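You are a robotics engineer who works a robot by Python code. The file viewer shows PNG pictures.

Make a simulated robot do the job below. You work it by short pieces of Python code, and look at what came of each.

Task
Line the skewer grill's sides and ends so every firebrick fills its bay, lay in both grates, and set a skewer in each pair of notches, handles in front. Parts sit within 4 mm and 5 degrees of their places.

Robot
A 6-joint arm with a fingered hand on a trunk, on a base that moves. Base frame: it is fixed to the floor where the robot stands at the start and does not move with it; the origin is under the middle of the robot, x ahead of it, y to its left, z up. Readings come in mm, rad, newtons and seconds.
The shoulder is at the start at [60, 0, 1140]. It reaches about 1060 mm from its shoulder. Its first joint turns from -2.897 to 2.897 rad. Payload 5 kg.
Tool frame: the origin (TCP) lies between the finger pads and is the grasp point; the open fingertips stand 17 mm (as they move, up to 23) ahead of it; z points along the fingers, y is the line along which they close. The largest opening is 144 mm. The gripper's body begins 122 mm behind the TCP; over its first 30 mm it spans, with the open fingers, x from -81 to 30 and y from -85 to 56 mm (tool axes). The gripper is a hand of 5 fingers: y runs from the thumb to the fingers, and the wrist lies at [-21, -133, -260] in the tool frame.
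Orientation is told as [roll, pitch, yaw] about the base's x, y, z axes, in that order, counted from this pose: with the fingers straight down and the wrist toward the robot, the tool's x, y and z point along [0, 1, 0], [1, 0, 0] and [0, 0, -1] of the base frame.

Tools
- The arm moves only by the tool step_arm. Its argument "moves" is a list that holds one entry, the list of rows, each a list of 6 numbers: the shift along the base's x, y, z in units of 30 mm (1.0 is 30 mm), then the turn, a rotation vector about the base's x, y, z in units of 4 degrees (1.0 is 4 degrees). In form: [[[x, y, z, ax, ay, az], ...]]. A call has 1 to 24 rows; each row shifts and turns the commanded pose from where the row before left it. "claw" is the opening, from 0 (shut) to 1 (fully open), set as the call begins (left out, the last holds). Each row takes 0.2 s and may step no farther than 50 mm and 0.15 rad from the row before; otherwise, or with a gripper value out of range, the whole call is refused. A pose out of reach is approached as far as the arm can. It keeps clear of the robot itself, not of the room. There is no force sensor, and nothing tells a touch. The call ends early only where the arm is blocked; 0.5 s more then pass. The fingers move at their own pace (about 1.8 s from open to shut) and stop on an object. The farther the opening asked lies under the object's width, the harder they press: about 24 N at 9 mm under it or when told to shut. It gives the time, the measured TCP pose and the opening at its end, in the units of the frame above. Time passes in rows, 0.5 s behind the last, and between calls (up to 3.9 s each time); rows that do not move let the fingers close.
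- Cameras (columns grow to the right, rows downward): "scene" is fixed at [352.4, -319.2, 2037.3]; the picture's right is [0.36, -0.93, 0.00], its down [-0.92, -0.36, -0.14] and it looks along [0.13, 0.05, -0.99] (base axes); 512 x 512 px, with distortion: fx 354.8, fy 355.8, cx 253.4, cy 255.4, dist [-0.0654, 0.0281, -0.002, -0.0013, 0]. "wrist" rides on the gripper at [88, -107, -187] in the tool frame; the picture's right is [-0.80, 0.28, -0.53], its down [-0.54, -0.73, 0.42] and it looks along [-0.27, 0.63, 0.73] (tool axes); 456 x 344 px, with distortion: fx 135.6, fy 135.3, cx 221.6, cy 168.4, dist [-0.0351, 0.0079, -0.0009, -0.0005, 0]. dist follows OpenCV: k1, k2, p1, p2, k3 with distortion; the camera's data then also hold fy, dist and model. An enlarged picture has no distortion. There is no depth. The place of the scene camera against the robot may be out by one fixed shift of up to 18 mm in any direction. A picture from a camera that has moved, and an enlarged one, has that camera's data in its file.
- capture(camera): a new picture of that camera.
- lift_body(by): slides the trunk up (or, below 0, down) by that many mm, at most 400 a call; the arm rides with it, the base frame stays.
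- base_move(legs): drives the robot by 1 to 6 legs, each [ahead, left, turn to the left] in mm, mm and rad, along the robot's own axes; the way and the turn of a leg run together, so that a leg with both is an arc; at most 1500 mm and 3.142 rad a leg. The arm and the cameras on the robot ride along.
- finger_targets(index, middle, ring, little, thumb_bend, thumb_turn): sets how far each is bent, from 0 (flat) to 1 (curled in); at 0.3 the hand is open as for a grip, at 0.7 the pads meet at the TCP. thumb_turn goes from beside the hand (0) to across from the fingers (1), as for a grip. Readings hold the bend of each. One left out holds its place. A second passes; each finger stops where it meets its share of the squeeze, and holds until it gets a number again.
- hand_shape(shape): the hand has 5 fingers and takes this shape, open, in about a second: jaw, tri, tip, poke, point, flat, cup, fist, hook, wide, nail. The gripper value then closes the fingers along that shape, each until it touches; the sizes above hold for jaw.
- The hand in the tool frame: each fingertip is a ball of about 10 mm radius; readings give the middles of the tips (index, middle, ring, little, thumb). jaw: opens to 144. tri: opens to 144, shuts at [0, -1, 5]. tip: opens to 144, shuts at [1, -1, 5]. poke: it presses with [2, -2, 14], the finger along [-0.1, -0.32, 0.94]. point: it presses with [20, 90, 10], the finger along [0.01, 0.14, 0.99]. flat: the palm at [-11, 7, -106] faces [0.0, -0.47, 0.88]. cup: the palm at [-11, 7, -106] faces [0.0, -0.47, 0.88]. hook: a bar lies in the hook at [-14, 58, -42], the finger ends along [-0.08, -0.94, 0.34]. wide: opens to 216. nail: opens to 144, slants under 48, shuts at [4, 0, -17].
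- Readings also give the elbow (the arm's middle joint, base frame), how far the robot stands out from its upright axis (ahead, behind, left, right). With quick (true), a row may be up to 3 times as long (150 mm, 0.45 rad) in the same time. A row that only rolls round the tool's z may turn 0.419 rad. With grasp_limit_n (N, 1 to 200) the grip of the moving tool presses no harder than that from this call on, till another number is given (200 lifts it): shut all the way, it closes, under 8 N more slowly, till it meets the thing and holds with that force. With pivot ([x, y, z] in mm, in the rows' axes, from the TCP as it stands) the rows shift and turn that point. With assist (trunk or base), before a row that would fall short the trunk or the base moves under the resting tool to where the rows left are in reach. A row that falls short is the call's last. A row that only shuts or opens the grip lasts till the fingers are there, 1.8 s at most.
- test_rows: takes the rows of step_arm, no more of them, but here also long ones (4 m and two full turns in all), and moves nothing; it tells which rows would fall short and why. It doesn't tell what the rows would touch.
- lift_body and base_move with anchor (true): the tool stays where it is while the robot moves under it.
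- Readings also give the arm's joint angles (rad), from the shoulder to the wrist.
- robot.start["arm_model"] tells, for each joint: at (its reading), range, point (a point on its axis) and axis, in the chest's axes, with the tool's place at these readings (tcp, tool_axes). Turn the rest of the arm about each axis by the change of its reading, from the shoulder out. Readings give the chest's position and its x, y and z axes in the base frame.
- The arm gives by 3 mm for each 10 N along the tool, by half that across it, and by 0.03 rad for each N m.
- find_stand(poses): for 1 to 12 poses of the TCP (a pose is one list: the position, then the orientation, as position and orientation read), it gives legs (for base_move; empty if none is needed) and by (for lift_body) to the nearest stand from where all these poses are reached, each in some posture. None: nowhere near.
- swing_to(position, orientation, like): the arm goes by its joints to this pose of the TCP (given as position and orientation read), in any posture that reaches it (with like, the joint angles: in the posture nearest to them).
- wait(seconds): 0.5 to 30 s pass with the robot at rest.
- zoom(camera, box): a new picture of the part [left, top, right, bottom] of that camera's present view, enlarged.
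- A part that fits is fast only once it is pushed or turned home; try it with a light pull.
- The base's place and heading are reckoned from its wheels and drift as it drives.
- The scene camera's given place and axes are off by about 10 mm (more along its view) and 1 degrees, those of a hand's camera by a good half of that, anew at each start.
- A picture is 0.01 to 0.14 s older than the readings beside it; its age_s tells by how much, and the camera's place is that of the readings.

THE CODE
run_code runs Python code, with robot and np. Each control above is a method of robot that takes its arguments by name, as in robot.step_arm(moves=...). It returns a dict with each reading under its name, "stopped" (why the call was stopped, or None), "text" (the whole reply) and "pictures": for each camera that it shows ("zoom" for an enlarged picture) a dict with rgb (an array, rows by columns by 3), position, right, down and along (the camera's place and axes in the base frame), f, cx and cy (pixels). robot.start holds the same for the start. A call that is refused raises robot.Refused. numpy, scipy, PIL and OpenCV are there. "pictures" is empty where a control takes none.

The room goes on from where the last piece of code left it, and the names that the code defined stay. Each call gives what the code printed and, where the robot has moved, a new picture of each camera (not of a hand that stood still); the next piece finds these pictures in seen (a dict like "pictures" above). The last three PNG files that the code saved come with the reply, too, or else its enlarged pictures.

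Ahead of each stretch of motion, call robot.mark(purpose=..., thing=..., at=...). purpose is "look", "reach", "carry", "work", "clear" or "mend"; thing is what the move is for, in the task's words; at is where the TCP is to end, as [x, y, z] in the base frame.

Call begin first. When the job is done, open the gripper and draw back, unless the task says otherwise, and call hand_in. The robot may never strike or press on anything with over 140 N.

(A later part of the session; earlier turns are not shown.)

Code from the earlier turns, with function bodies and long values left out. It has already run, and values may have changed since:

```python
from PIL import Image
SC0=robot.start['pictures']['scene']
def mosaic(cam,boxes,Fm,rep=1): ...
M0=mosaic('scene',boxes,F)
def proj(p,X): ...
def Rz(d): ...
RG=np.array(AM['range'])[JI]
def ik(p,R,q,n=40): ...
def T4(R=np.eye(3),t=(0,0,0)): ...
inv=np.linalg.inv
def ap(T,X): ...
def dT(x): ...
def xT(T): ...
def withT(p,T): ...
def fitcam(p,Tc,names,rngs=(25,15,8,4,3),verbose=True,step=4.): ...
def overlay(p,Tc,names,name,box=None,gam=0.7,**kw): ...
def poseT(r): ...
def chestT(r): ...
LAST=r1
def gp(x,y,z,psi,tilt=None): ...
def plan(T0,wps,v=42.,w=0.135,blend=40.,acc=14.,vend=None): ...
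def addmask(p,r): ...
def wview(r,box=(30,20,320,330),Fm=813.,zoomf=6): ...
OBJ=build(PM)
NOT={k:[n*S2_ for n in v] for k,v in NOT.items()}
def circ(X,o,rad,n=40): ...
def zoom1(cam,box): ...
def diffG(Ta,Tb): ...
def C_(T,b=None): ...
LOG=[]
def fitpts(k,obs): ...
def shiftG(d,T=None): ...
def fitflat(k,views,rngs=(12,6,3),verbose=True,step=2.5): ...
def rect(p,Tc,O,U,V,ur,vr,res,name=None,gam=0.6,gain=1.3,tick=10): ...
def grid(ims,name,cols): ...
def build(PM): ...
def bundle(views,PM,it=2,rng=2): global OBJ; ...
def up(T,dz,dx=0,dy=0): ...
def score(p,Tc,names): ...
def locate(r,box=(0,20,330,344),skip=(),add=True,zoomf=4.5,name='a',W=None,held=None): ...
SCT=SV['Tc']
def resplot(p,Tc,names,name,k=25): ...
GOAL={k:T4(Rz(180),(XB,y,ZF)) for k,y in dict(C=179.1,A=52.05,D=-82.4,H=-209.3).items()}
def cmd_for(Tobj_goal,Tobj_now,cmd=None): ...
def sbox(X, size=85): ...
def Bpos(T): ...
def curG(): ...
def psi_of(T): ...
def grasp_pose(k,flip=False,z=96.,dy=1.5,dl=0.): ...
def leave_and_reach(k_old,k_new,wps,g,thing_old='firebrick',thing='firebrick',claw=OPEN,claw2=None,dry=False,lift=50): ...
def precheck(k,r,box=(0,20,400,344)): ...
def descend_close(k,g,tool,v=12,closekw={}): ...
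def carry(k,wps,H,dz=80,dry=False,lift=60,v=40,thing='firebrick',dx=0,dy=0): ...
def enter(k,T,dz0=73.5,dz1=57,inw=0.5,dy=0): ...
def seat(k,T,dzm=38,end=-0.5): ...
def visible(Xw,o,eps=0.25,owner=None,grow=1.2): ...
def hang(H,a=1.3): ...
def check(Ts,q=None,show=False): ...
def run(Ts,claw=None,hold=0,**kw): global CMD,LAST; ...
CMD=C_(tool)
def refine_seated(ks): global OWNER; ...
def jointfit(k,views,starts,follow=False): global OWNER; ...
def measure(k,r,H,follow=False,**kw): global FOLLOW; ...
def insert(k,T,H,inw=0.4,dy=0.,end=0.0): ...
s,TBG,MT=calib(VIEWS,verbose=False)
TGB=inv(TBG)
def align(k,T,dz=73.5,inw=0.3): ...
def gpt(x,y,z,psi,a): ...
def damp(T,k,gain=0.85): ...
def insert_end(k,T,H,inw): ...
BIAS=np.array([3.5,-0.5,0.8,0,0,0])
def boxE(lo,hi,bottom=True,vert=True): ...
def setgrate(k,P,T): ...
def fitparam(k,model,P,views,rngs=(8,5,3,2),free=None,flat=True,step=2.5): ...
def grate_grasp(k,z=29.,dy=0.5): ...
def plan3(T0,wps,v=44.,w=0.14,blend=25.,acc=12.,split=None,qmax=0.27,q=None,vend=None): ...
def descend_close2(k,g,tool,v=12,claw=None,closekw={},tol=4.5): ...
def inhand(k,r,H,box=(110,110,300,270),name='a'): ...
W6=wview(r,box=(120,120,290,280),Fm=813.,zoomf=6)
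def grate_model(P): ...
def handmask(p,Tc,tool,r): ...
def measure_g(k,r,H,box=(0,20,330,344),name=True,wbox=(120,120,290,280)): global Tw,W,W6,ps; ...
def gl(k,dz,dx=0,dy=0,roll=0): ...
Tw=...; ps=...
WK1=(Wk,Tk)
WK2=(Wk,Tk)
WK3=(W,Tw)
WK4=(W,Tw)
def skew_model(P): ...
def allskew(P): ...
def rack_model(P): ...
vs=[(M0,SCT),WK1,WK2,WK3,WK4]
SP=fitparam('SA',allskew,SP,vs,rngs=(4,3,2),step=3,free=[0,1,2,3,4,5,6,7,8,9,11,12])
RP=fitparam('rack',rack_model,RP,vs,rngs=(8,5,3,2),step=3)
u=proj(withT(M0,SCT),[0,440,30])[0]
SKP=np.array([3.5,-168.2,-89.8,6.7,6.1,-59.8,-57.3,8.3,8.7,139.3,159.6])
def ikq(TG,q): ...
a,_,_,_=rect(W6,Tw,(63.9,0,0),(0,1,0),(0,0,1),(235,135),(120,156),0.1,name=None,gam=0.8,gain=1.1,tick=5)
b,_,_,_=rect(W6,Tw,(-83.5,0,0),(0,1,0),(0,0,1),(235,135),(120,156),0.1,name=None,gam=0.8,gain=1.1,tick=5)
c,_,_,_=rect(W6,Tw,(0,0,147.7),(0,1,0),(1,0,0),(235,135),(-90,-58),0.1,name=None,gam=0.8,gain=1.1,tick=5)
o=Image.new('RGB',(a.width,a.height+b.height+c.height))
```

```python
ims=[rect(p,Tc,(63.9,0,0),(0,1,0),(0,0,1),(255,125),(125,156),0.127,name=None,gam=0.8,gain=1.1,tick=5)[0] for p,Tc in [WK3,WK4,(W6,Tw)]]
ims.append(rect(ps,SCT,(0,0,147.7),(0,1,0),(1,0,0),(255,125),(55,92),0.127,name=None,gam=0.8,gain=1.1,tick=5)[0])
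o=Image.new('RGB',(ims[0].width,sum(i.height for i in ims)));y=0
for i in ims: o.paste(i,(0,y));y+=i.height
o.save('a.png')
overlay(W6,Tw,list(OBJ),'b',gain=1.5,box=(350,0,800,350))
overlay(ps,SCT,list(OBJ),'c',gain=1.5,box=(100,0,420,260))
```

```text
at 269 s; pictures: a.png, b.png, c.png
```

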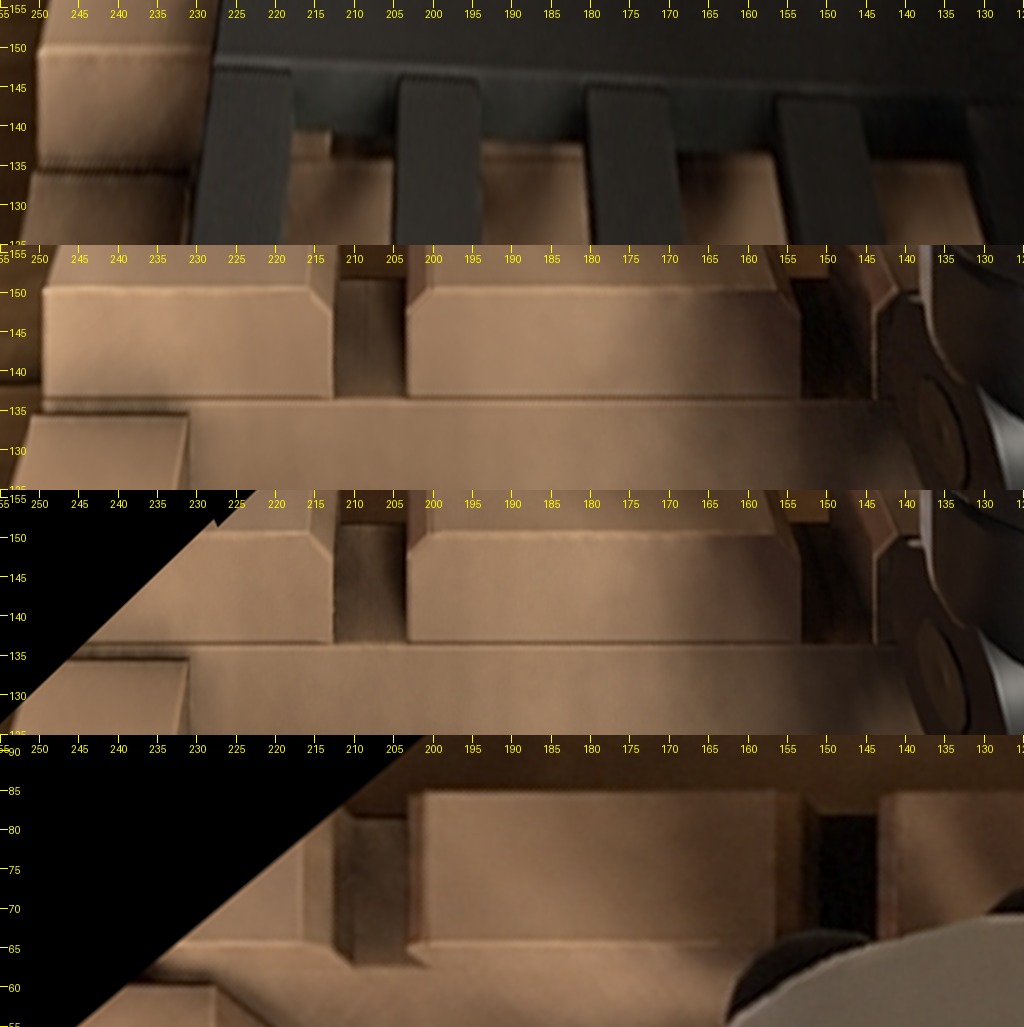

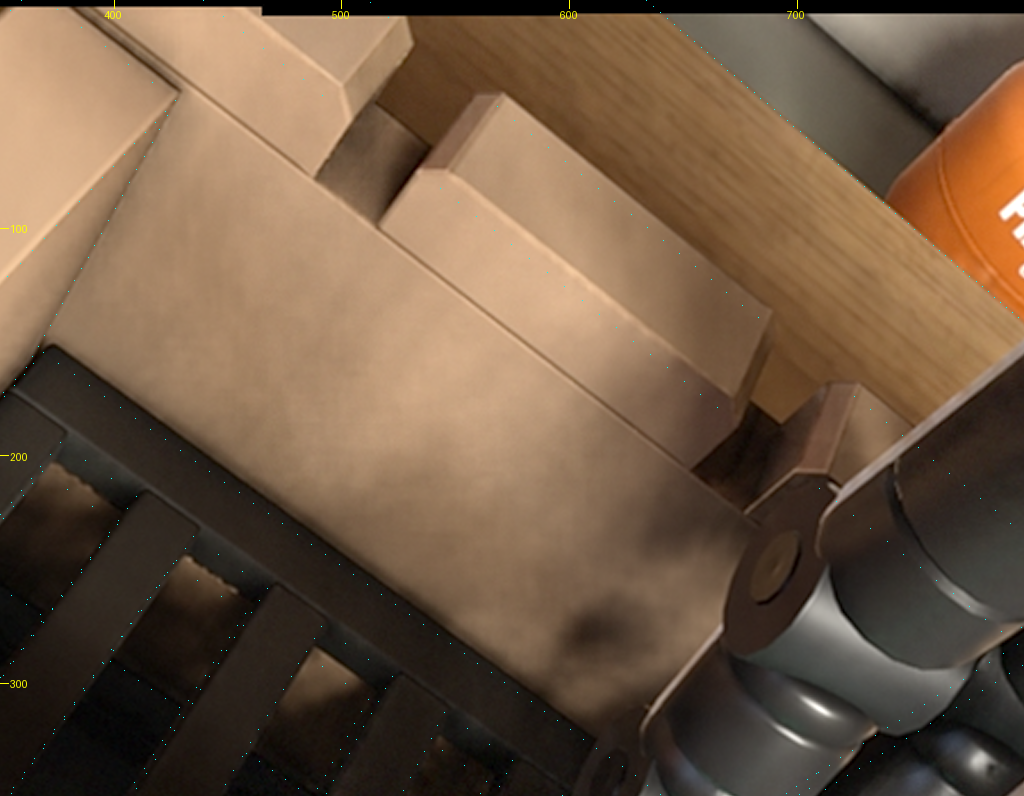

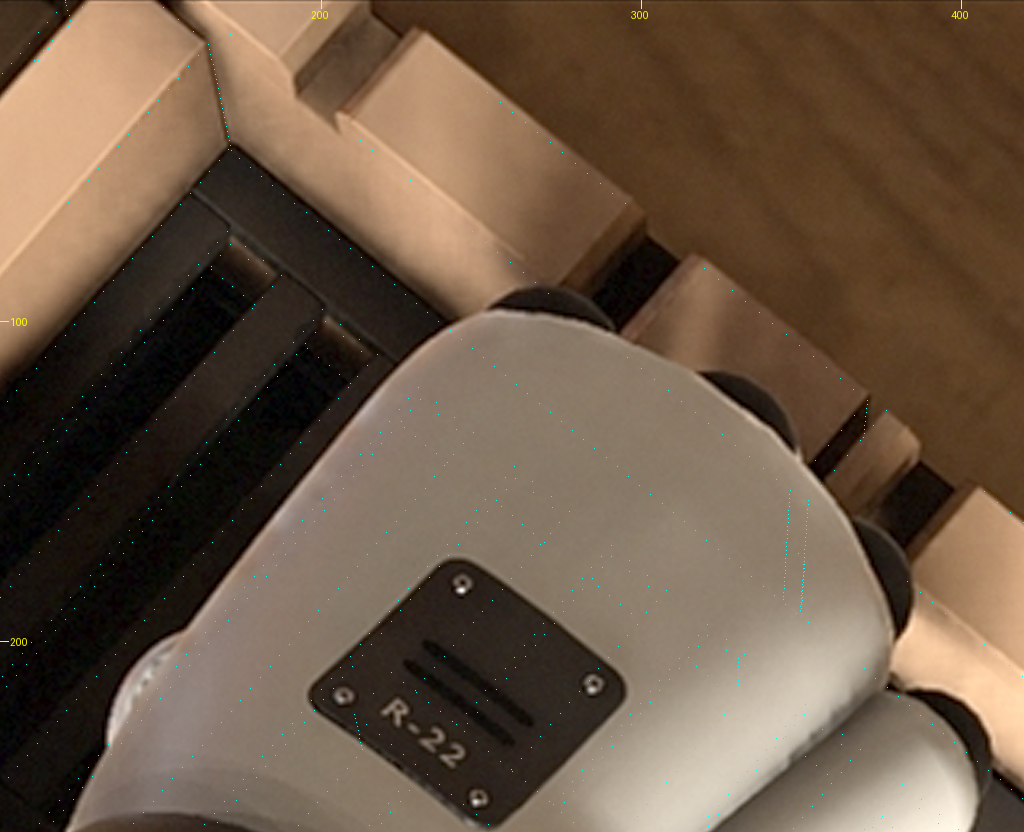

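```python
def sk_grasp(k,psi,tilt=-3.5,dz=0.3,dy=0.):
    T=OBJ[k]['T'];th=np.degrees(np.arctan2(T[1,0],T[0,0]));g=gp(0,0,0,psi+th,(tilt,0,0));g[:3,3]=T[:3,3]-g[:3,:3]@[0,-0.5,4.7]+[0,dy,dz];return g
BIAS[:3]=[2.5,-0.8,1.5]
g=sk_grasp('S0',-90,-6);print(xT(g))
wps=[gp(5,210,205,-42),gp(10,318,195,-84,(-5,0,0)),up(g,90,0,6),up(g,45,0,2),up(g,23,0,0.5)]
pcs=plan3(CMD,[shiftG((0,0,88))]+[C_(w) for w in wps],split=1,blend=20,qmax=0.22);qe,em=check(sum(pcs,[]));check(plan(pcs[-1][-1],[C_(g)],v=12),qe);print(list(map(len,pcs)))
print([(TGB@t)[:3,3].round(0).tolist() for t in sum(pcs,[])])
if em<2e-3:
    robot.mark(purpose='clear',thing='grate',at=[round(float(v),1) for v in pcs[0][-1][:3,3]])
    r=run([shiftG((0,0,1.0)),shiftG((0,0,3))]+pcs[0],claw=0.135)
    robot.mark(purpose='reach',thing='skewer',at=Bpos(g));r=run(pcs[1],claw=0.1)
    print(r['fingertips'])
    W,Tw,tool=locate(r,box=(0,20,400,344),name='a');print(diffG(tool,g))
    ps=zoom1('scene',sbox([0,115,80],110));overlay(ps,SCT,list(OBJ),'b',gain=1.8)
```

```text
[  9.7  312.69  34.58 174.     0.06   0.  ]
rows 24 ikerr 0.0001 elbow 1.34..2.50 J5 -1.73..-0.84 J6 0.23..2.03 J7 0.89..2.01 maxstep 0.19 
rows 3 ikerr 0.0001 elbow 1.36..1.36 J5 -1.05..-1.03 J6 1.81..1.85 J7 2.01..2.04 maxstep 0.02 
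[7, 17]
[[-0.0, 117.0, 111.0], [-0.0, 117.0, 122.0], [-0.0, 117.0, 135.0], [-0.0, 117.0, 149.0], [-0.0, 117.0, 167.0], [-0.0, 117.0, 181.0], [-0.0, 119.0, 186.0], [-0.0, 121.0, 190.0], [-0.0, 129.0, 193.0], [0.0, 142.0, 194.0], [1.0, 159.0, 197.0], [1.0, 176.0, 199.0], [2.0, 193.0, 201.0], [3.0, 211.0, 203.0], [3.0, 231.0, 202.0], [4.0, 251.0, 200.0], [5.0, 272.0, 198.0], [6.0, 292.0, 196.0], [7.0, 312.0, 194.0], [7.0, 319.0, 163.0], [7.0, 319.0, 120.0], [7.0, 316.0, 87.0], [7.0, 315.0, 66.0], [7.0, 314.0, 56.0]]
t 270.9 stop None G [  2.75 119.02 187.96] psi 1.0 err [ 3.11 -0.61  1.9   0.06  0.39  0.19] gap 21.1 trunk 76.0
t 274.7 stop None G [  9.42 315.17  60.03] psi -90.1 err [ 2.48  0.4   3.96 -0.86  0.3  -0.14] gap 13.8 trunk 76.0
[[13.4, 17.0, 5.9], [-11.7, 16.7, 5.8], [-34.1, -9.6, -78.2], [-52.1, -12.3, -88.0], [0.5, -19.3, 3.8]]
[(1860, [7.6, 313.1, 62.3]), (1859, [7.6, 313.1, 62.3]), (905, [5.4, 311.8, 66.2]), (1860, [7.6, 313.1, 62.3]), (1864, [7.5, 313.1, 62.3])]
fitcam n 2917 med 0.35 in 0.87
tool [  7.54 313.15  62.27] cam-read [-1.88 -2.03  2.24  0.24 -0.14  0.24] cam-cmd [ 0.34 -0.85  6.19 -0.67 -0.13  0.1 ]
[-2.16  0.45 27.69 -0.67 -0.13  0.1 ]
at 275 s; pictures: scene, wrist, a.png, b.png
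```

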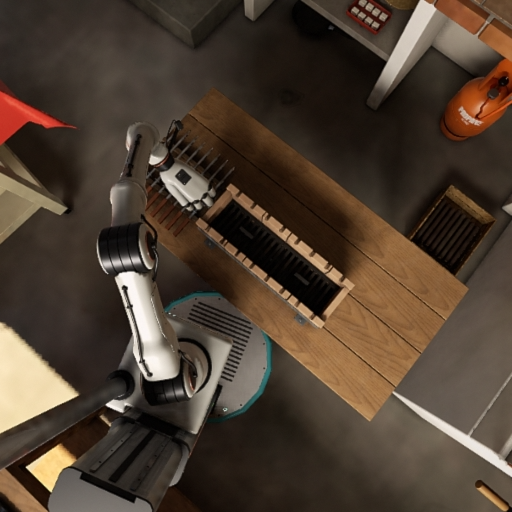

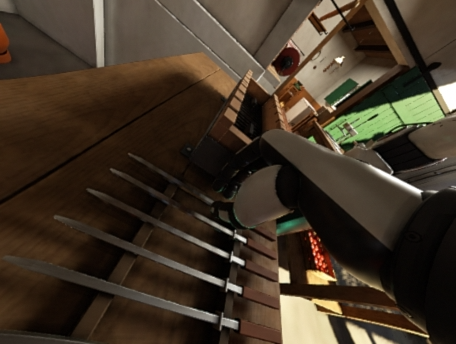

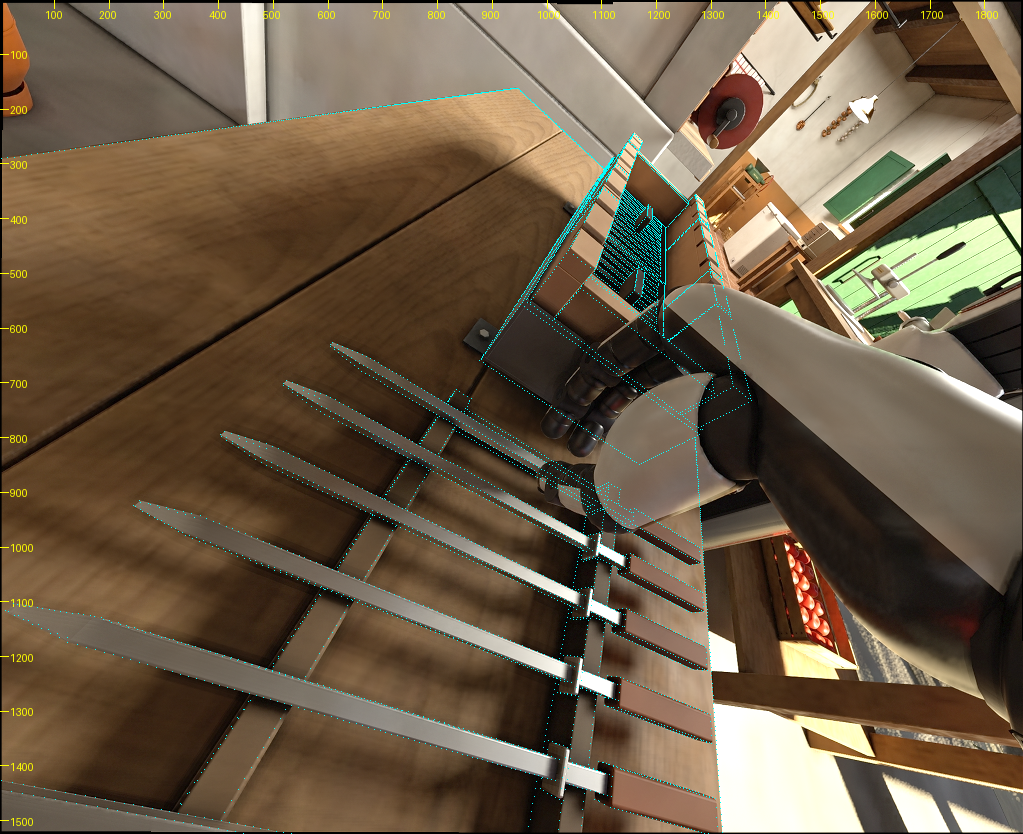

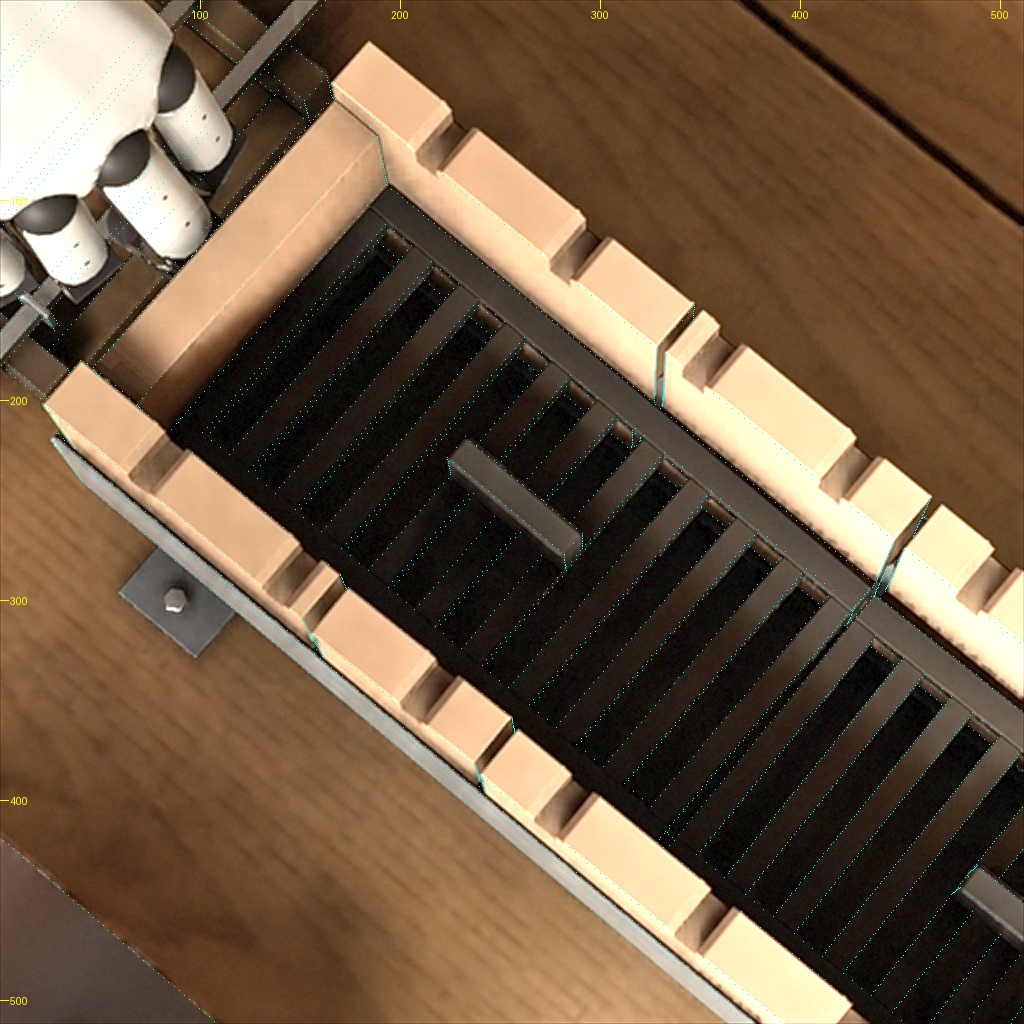

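```python
for l in LOG[-4:]: print(l[1]['text'][:330],'\n')
ps2=zoom1('scene',sbox(ap(tool,[-10,30,-50]),48))
rect(ps2,SCT,(0,0,108),(0,-1,0),(1,0,0),(-330,-235),(-80,50),0.13,name='a',gam=0.6,gain=1.4,tick=5)
Wz=wview(r,box=(195,130,285,215),Fm=813.,zoomf=6)
overlay(Wz,Tw,['grill','I'],'b',gain=3,gam=0.6)
```

```text
t: 266.1
position: [567.6, -212.5, 950.0]
orientation: [-0.009, -0.014, -0.297]
finger_gap: 5.2
shape: tri
bend: [0.68, 0.68, 1.0, 1.0, 0.68, 1.0]
fingertips: [[11.9, 12.6, 5.0], [-10.6, 12.2, 6.0], [-36.4, -6.3, -92.6], [-51.9, -8.1, -100.3], [0.5, -14.6, 3.9]]
joint angles: [-0.009, -0.124, 0.0, 2.447, -0.894, 0.304, 0.958]
el 

t: 268.7
position: [568.0, -213.1, 888.7]
orientation: [-0.016, -0.022, -0.295]
finger_gap: 4.7
shape: tri
bend: [0.69, 0.69, 1.0, 1.0, 0.68, 1.0]
fingertips: [[11.9, 12.6, 5.0], [-13.2, 11.2, 6.8], [-35.3, -6.6, -93.3], [-51.9, -8.1, -100.3], [0.1, -15.0, 3.8]]
joint angles: [-0.016, 0.03, 0.0, 2.491, -1.728, 0.229, 1.852]
elbo 

t: 270.9
position: [569.2, -210.6, 969.7]
orientation: [-0.017, -0.013, -0.309]
finger_gap: 21.1
shape: tri
bend: [0.65, 0.65, 0.95, 0.96, 0.64, 1.0]
fingertips: [[12.9, 20.6, 4.7], [-13.2, 20.3, 5.9], [-34.1, -9.6, -78.2], [-52.2, -11.9, -86.6], [-0.1, -21.1, 3.8]]
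joint angles: [-0.024, -0.161, 0.0, 2.423, -0.817, 0.375, 0.853 

t: 274.7
position: [638.7, -27.1, 841.7]
orientation: [0.001, -0.121, -1.9]
finger_gap: 13.8
shape: tri
bend: [0.66, 0.67, 0.95, 0.96, 0.66, 1.0]
fingertips: [[13.4, 17.0, 5.9], [-11.7, 16.7, 5.8], [-34.1, -9.6, -78.2], [-52.1, -12.3, -88.0], [0.5, -19.3, 3.8]]
joint angles: [-0.531, 0.874, 0.0, 1.342, -1.075, 1.883, 1.988]
elbo
at 275 s; pictures: a.png, b.png
```

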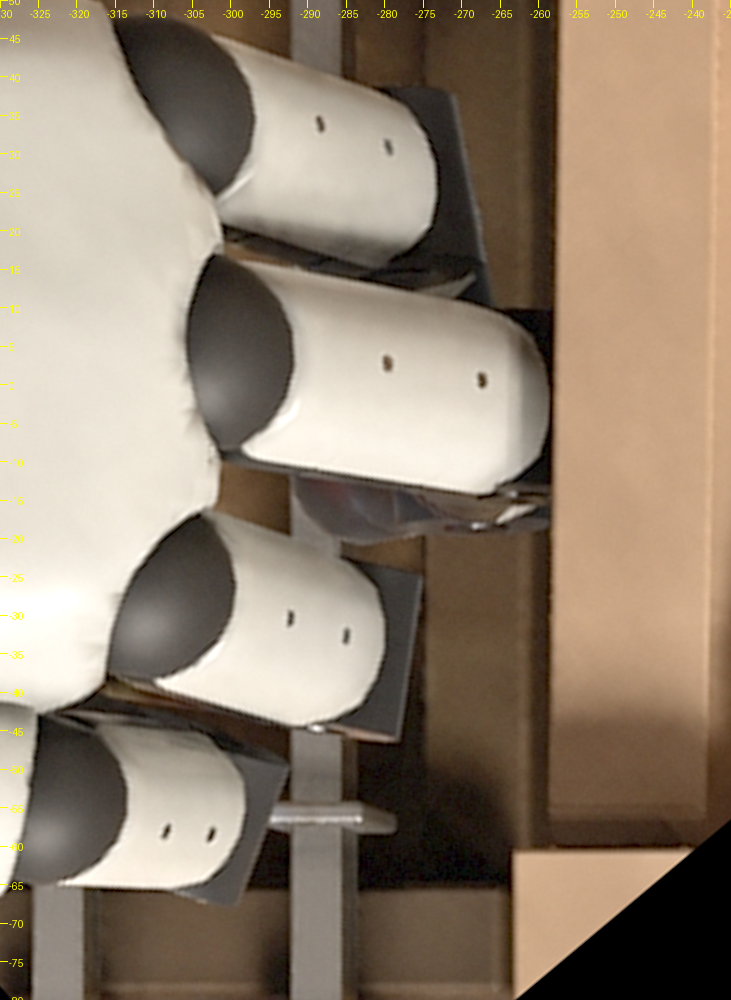

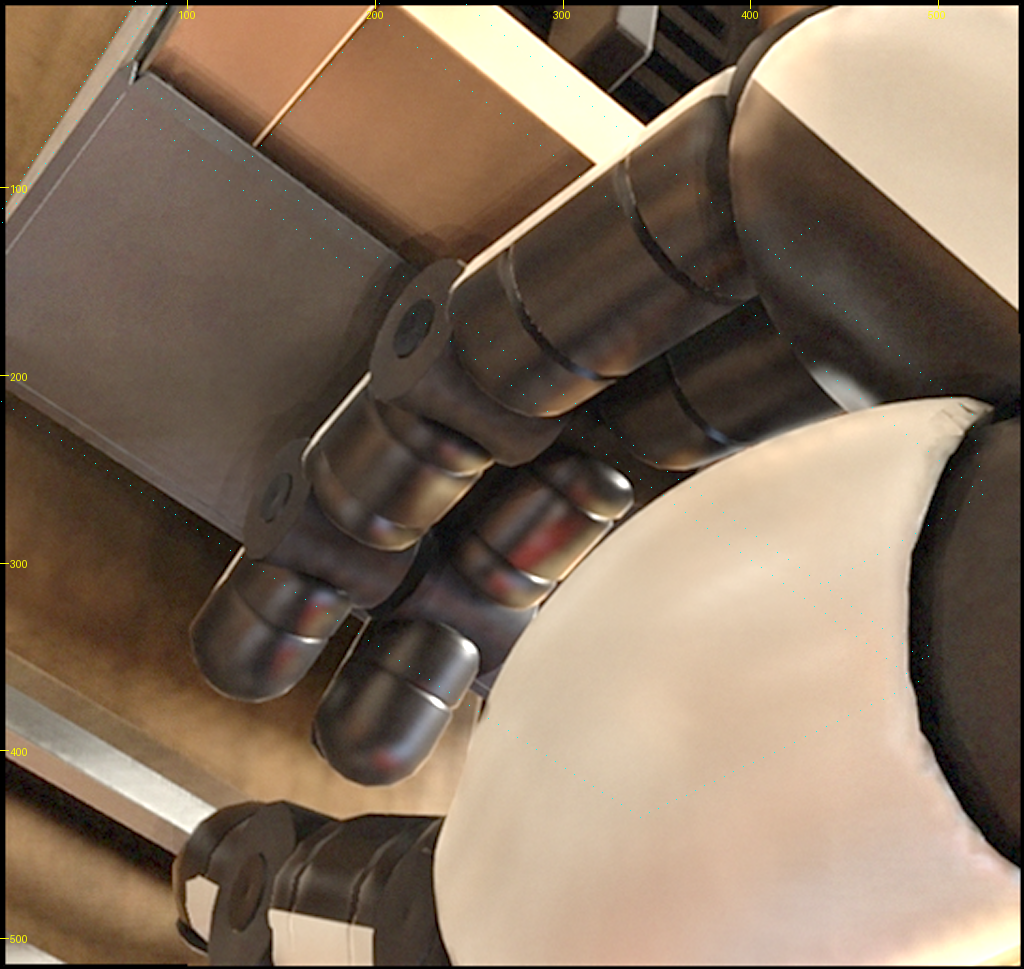

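```python
OBJ['GL']['T']=GOAL['GL'].copy();fitflat('GL',[(ps,SCT)],rngs=(4,3,2))
def sk_grasp(k,psi,tilt=-3.5,dz=0.3,dy=0.):
    T=OBJ[k]['T'];th=np.degrees(np.arctan2(T[1,0],T[0,0]));g=gp(0,0,0,psi+th,(tilt,0,0));g[:3,3]=T[:3,3]-g[:3,:3]@[0,-1.0,4.8]+[0,dy,dz];return g
def loc_rack(r,k,box=(60,130,300,344),name='a',guess=None):
    """hand pose from the skewers and rack; then the skewer k against it"""
    global Wr,Tr
    Wr=wview(r,box=box,Fm=610.,zoomf=4.5);pred=(TGB@poseT(r) if guess is None else guess)@MT;names=[n for n in OBJ if n not in('GL','GR')];best=[]
    T1=fitcam(Wr,pred,names,rngs=(10,6,4,3,2),verbose=False)
    for T0,rn in [(T1,(2,1.5)),(pred,(6,4,3,2,1.5)),(up(pred,2),(5,3,2,1.5))]:
        T=fitcam(Wr,T0,names,rngs=rn,verbose=False);best.append((score(Wr,T,names),T))
    print([(round(s),(T@inv(MT))[:3,3].round(1).tolist()) for s,T in best])
    Tr=max(best,key=lambda a:a[0])[1];tool=Tr@inv(MT)
    print('tool',tool[:3,3],'cam-read',diffG(tool,TGB@poseT(r)),'cam-cmd',diffG(tool,TGB@CMD))
    if name: overlay(Wr,Tr,names,name,gain=1.6)
    return tool
g=sk_grasp('S0',-90,-10,dz=0.8,dy=0.3);print(xT(g))
pth=plan(CMD,[cmd_for(up(g,25,0,1.0),tool),cmd_for(up(g,1.5),tool)],v=7,w=0.03,acc=3,blend=2);check(pth)
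r=run(pth,claw=0.075);print(r['fingertips'])
tool=loc_rack(r,'S0');print('to grasp',diffG(tool,g))
tips=np.array(r['fingertips']);print(ap(inv(OBJ['S0']['T'])@tool,tips[[0,1,4]]))
```

```text
fitflat GL [958] med 0.36 in 0.81 moved [-0.34 -0.   -0.85] at [ -0.19 115.9   74.2    0.     0.    -0.85]
[  9.7  312.85  35.25 170.     0.06   0.01]
rows 7 ikerr 0.0001 elbow 1.30..1.35 J5 -1.12..-1.07 J6 1.87..1.94 J7 1.97..2.00 maxstep 0.04 
t 276.6 stop None G [ 10.65 316.14  31.33] psi -90.3 err [ 2.14  2.24  0.81 -0.5   0.11 -0.22] gap 9.7 trunk 76.0
[[13.1, 15.0, 5.7], [-11.9, 15.0, 5.5], [-35.0, -9.9, -79.3], [-51.3, -10.9, -88.4], [0.3, -16.4, 4.1]]
[(195, [10.3, 314.1, 28.7]), (195, [10.8, 316.3, 33.3]), (195, [10.8, 316.3, 33.3])]
tool [ 10.29 314.15  28.73] cam-read [-0.36 -1.99 -2.6   1.3   1.54 -0.16] cam-cmd [ 0.94  0.81 -1.79  0.79  1.49 -0.37]
to grasp [ 0.59  1.3  -6.52  1.46  1.61 -0.49]
[[ 13.46 -14.34  -4.6 ]
 [-11.52 -14.11  -3.7 ]
 [  0.83  17.05  -7.32]]
at 277 s; pictures: scene, wrist, a.png
```

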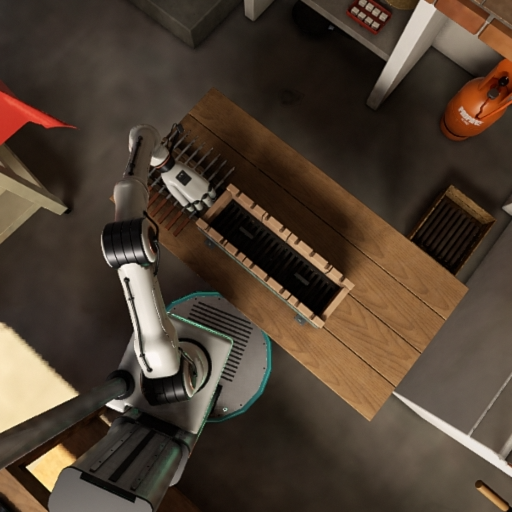

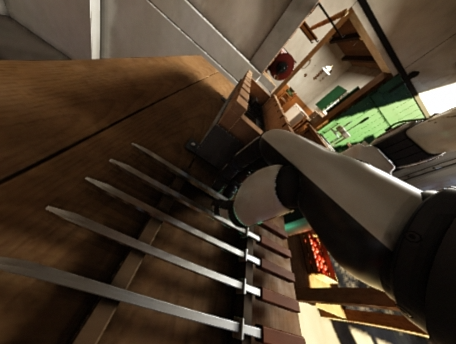

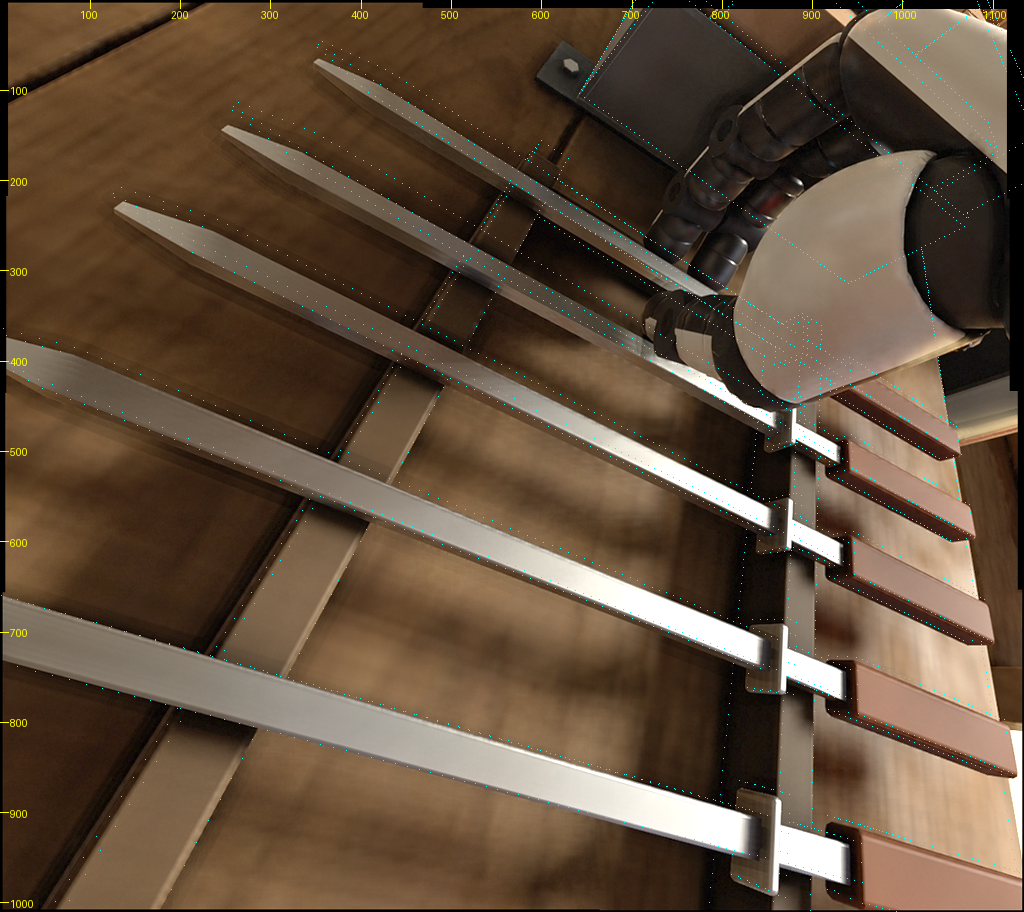

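```python
def loc2(r,skip=(),box=(0,20,400,344),name='a',W=None,off=(0,0,1.5),add=False):
    global Wr,Tr
    Wr=wview(r,box=box,Fm=610.,zoomf=4.5) if W is None else W
    pred=up(TGB@poseT(r),off[2],off[0],off[1])@MT;names=[n for n in OBJ if n not in skip and n not in('GL','GR')];best=[]
    solid=[n for n in names if n[0]!='S']
    T1=fitcam(Wr,pred,solid,rngs=(10,6,4,3,2),verbose=False,step=5)
    rs=np.random.RandomState(1)
    for T0,rn in [(T1,(3,2,1.5)),(pred,(8,5,3,2,1.5)),(pred,(4,3,2,1.5))]+[(T1@dT(np.r_[rs.randn(3)*1.2,rs.randn(3)*0.1]),(4,3,2,1.5)) for _ in range(2)]:
        T=fitcam(Wr,T0,names,rngs=rn,verbose=False,step=5);best.append((score(Wr,T,names),T))
    print([(round(s),(T@inv(MT))[:3,3].round(1).tolist()) for s,T in best])
    Tr=fitcam(Wr,max(best,key=lambda a:a[0])[1],names,rngs=(1.5,));tool=Tr@inv(MT)
    print('tool',tool[:3,3],'cam-read',diffG(tool,TGB@poseT(r)),'cam-cmd',diffG(tool,TGB@CMD))
    if name: overlay(Wr,Tr,[n for n in OBJ if n not in('GL','GR')],name,gain=1.6)
    return tool
tool=loc2(r,skip=['S0','S1'])
ps=zoom1('scene',sbox([0,400,30],130))
for k in('S0','S1','S2'): fitflat(k,[(Wr,Tr),(ps,SCT)],rngs=(8,5,3,2))
overlay(Wr,Tr,[n for n in OBJ if n not in('GL','GR')],'b',box=(550,550,1350,1250),gain=1.8)
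print(ap(inv(OBJ['S0']['T'])@tool,tips[[0,1,4]]))
```

```text
[(904, [10.8, 315.9, 32.1]), (906, [10.8, 315.9, 32.1]), (906, [10.8, 315.9, 32.1]), (705, [10.1, 315.3, 34.0]), (1093, [10.1, 313.5, 33.9])]
fitcam n 1929 med 0.42 in 0.78
tool [ 10.07 313.54  33.91] cam-read [-0.58 -2.6   2.58  0.05 -0.03  0.14] cam-cmd [ 0.72  0.21  3.39 -0.46 -0.09 -0.08]
fitflat S0 [208, 370] med 0.25 in 0.81 moved [0.14 0.06 0.04] at [  9.84 312.76  29.55   0.     0.     0.08]
fitflat S1 [283, 285] med 0.26 in 0.91 moved [0.49 1.44 0.69] at [ 10.19 350.01  29.55   0.     0.     0.73]
fitflat S2 [409, 251] med 0.3 in 0.85 moved [0.61 0.   0.02] at [ 10.31 384.44  29.55   0.     0.     0.06]
[[ 13.27 -15.02   1.28]
 [-11.73 -14.89   1.49]
 [  0.59  16.24  -2.47]]
at 277 s; pictures: a.png, b.png
```

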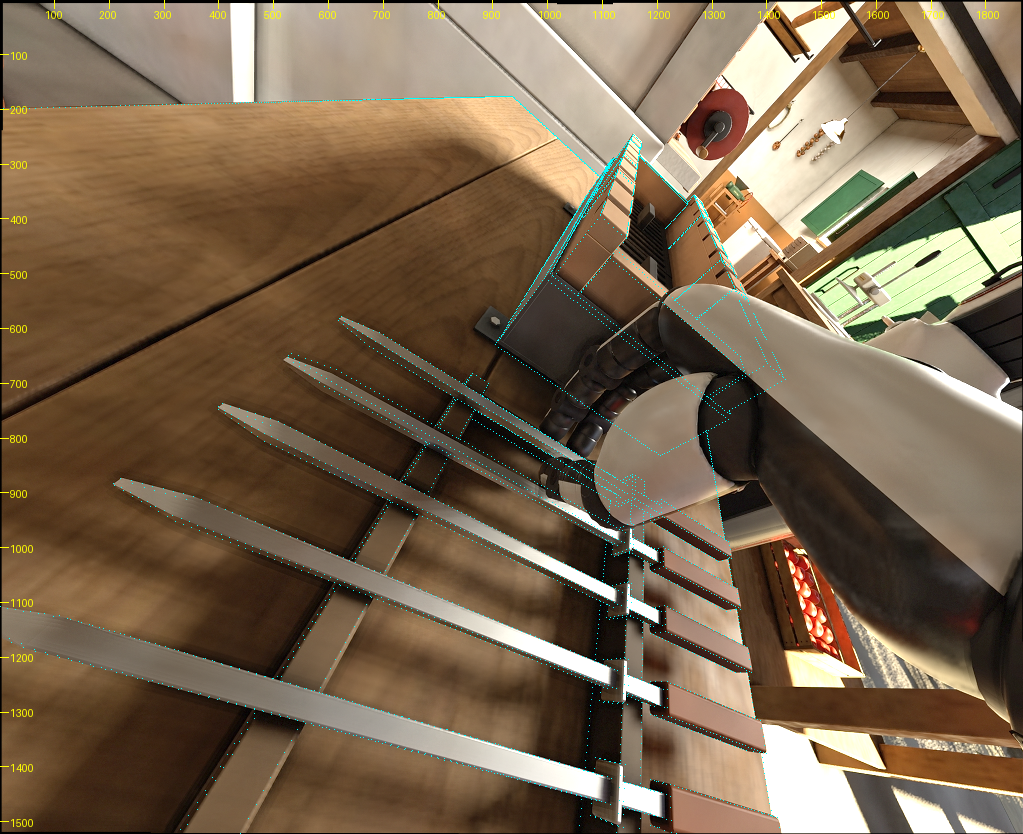

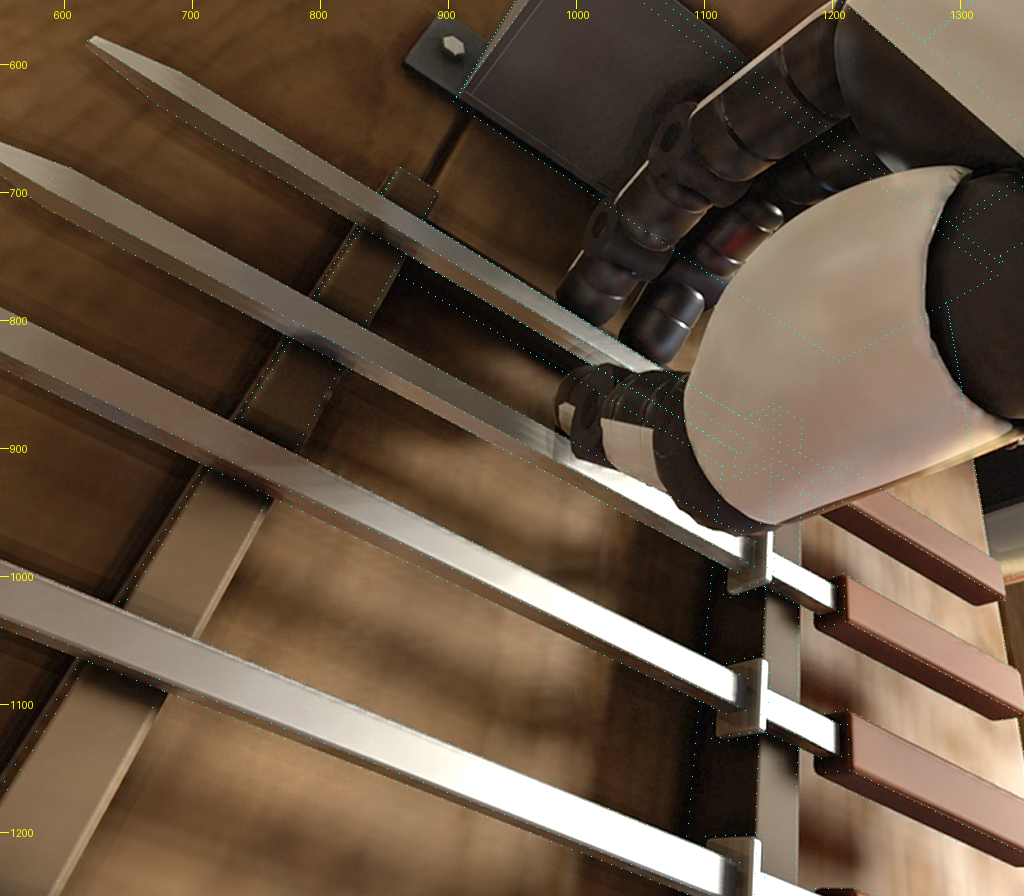

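```python
r=run([],claw=0,hold=1,grasp_limit_n=14);print(r['fingertips'])
# side bricks with their notches
def notched(hl,ns,hw=9.85,ht=113.9,nw=4.7,ch=3.0,zf=99.9):
    E=[];B=[((-hw,-hl,0),(hw,hl,zf)),((-hw,-hl,0),(21.8,hl,39.5))];ns=sorted(ns)
    ed=[-hl]+[v for n in ns for v in(n-nw,n+nw)]+[hl]
    for i in range(0,len(ed),2):
        a,b=ed[i],ed[i+1];a2=a+(ch if i else 0);b2=b-(ch if i<len(ed)-2 else 0)
        B+=[((-hw,a,zf-1),(hw,b,ht-ch)),((-hw,a2,zf),(hw,b2,ht)),((-hw,(a+a2)/2,zf),(hw,(b+b2)/2,ht-ch/2))]
        E+=[((s*hw,a2,ht),(s*hw,b2,ht)) for s in(-1,1)]+[((-hw,v,ht),(hw,v,ht)) for v in(a2,b2)]
    for n in ns:
        for s in(-1,1):
            v=n+s*nw;E+=[((-hw,v,ht-ch),(hw,v,ht-ch)),((-hw,v,zf),(hw,v,zf))]+[((t*hw,v,zf),(t*hw,v,ht-ch)) for t in(-1,1)]
        E+=[((t*hw,n-nw,zf),(t*hw,n+nw,zf)) for t in(-1,1)]
    E+=[((t*hw,s*hl,39.5 if t>0 else 0),(t*hw,s*hl,ht)) for t in(-1,1) for s in(-1,1)]
    return E,B
OLD={k:dict(OBJ[k]) for k in 'ABCDEFGH'};HL={k:float(OLD[k]['B'][0][1][1]) for k in OLD}
c=withT(SC0,SCT);us=proj(c,[[x,y,z] for x in(-90,90) for y in(-260,260) for z in(100,148)]);l,t=us.min(0)-4;rr,bb=us.max(0)+4
def scene_mosaic(l,t,rr,bb):
    nx=int(np.ceil((rr-l-85)/70))+1;ny=int(np.ceil((bb-t-85)/70))+1
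    p=mosaic('scene',[(int(x),int(y),int(x)+85,int(y)+85) for x in np.linspace(l,max(l,rr-85),nx) for y in np.linspace(t,max(t,bb-85),ny)],354.8*6);p.pop('parts');return p
GBOX=(l,t,rr,bb);MG=scene_mosaic(*GBOX)
NOT2={}
for k in 'CADHEGFB':
    OBJ[k]['E'],OBJ[k]['B']=notched(HL[k],NOT[k])
for k in 'CADHEGFB':
    NOT2[k]=fitparam(k,lambda P:notched(HL[k],P),sorted(NOT[k]),[(MG,SCT)],rngs=(5,3,2),step=1.5)
    print('   ',[ap(OBJ[k]['T'],[0,l_,100])[:2].round(1).tolist() for l_ in NOT2[k]])
overlay(MG,SCT,list('CADHEGFBIJ'),'a',box=(0,0,620,620),gam=1.0,gain=0.95);h,w=MG['rgb'].shape[:2];overlay(MG,SCT,list('CADHEGFBIJ'),'b',box=(w-620,h-620,w,h),gam=1.0,gain=0.95)
```

```text
t 278.5 stop None G [ 12.5  313.81  30.93] psi -90.0 err [ 3.14 -0.56  0.41  0.32  0.01  0.04] gap 3.4 trunk 76.0
[[11.8, 9.8, 6.0], [-11.5, 11.2, 5.5], [-36.5, -7.8, -92.1], [-51.9, -7.7, -100.0], [-0.1, -11.9, 3.8]]
C n [437] med 0.39 in 0.86 P [-30.67  29.24] T [  73.99  178.21   33.95   -0.     -0.   -179.85]
    [[73.9, 208.9], [74.1, 149.0]]
A n [431] med 0.32 in 0.84 P [-37.69  22.17] T [  74.66   52.23   33.95   -0.     -0.   -179.94]
    [[74.6, 89.9], [74.7, 30.1]]
D n [558] med 0.38 in 0.91 P [-52.39   7.71  67.63] T [ 74.71 -82.17  33.95   0.     0.   179.84]
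    [[74.9, -29.8], [74.7, -89.9], [74.5, -149.8]]
H n [306] med 0.25 in 0.79 P [0.56] T [  73.1  -209.     33.95   -0.     -0.   -179.99]
    [[73.1, -209.6]]
E n [416] med 0.33 in 0.92 P [-44.25  15.56] T [-73.81 194.33  33.95   0.     0.     0.31]
    [[-73.6, 150.1], [-73.9, 209.9]]
G n [286] med 0.43 in 0.86 P [-7.23] T [-74.3   96.54  33.95   0.     0.     1.57]
    [[-74.1, 89.3]]
F n [575] med 0.31 in 0.88 P [-60.13  -0.02  59.85] T [-74.41 -30.09  33.95   0.     0.     0.43]
    [[-74.0, -90.2], [-74.4, -30.1], [-74.9, 29.8]]
B n [452] med 0.24 in 0.83 P [-22.95  37.05] T [ -74.47 -187.57   33.95    0.      0.     -0.49]
    [[-74.7, -210.5], [-74.2, -150.5]]
at 279 s; pictures: scene, wrist, a.png, b.png
```

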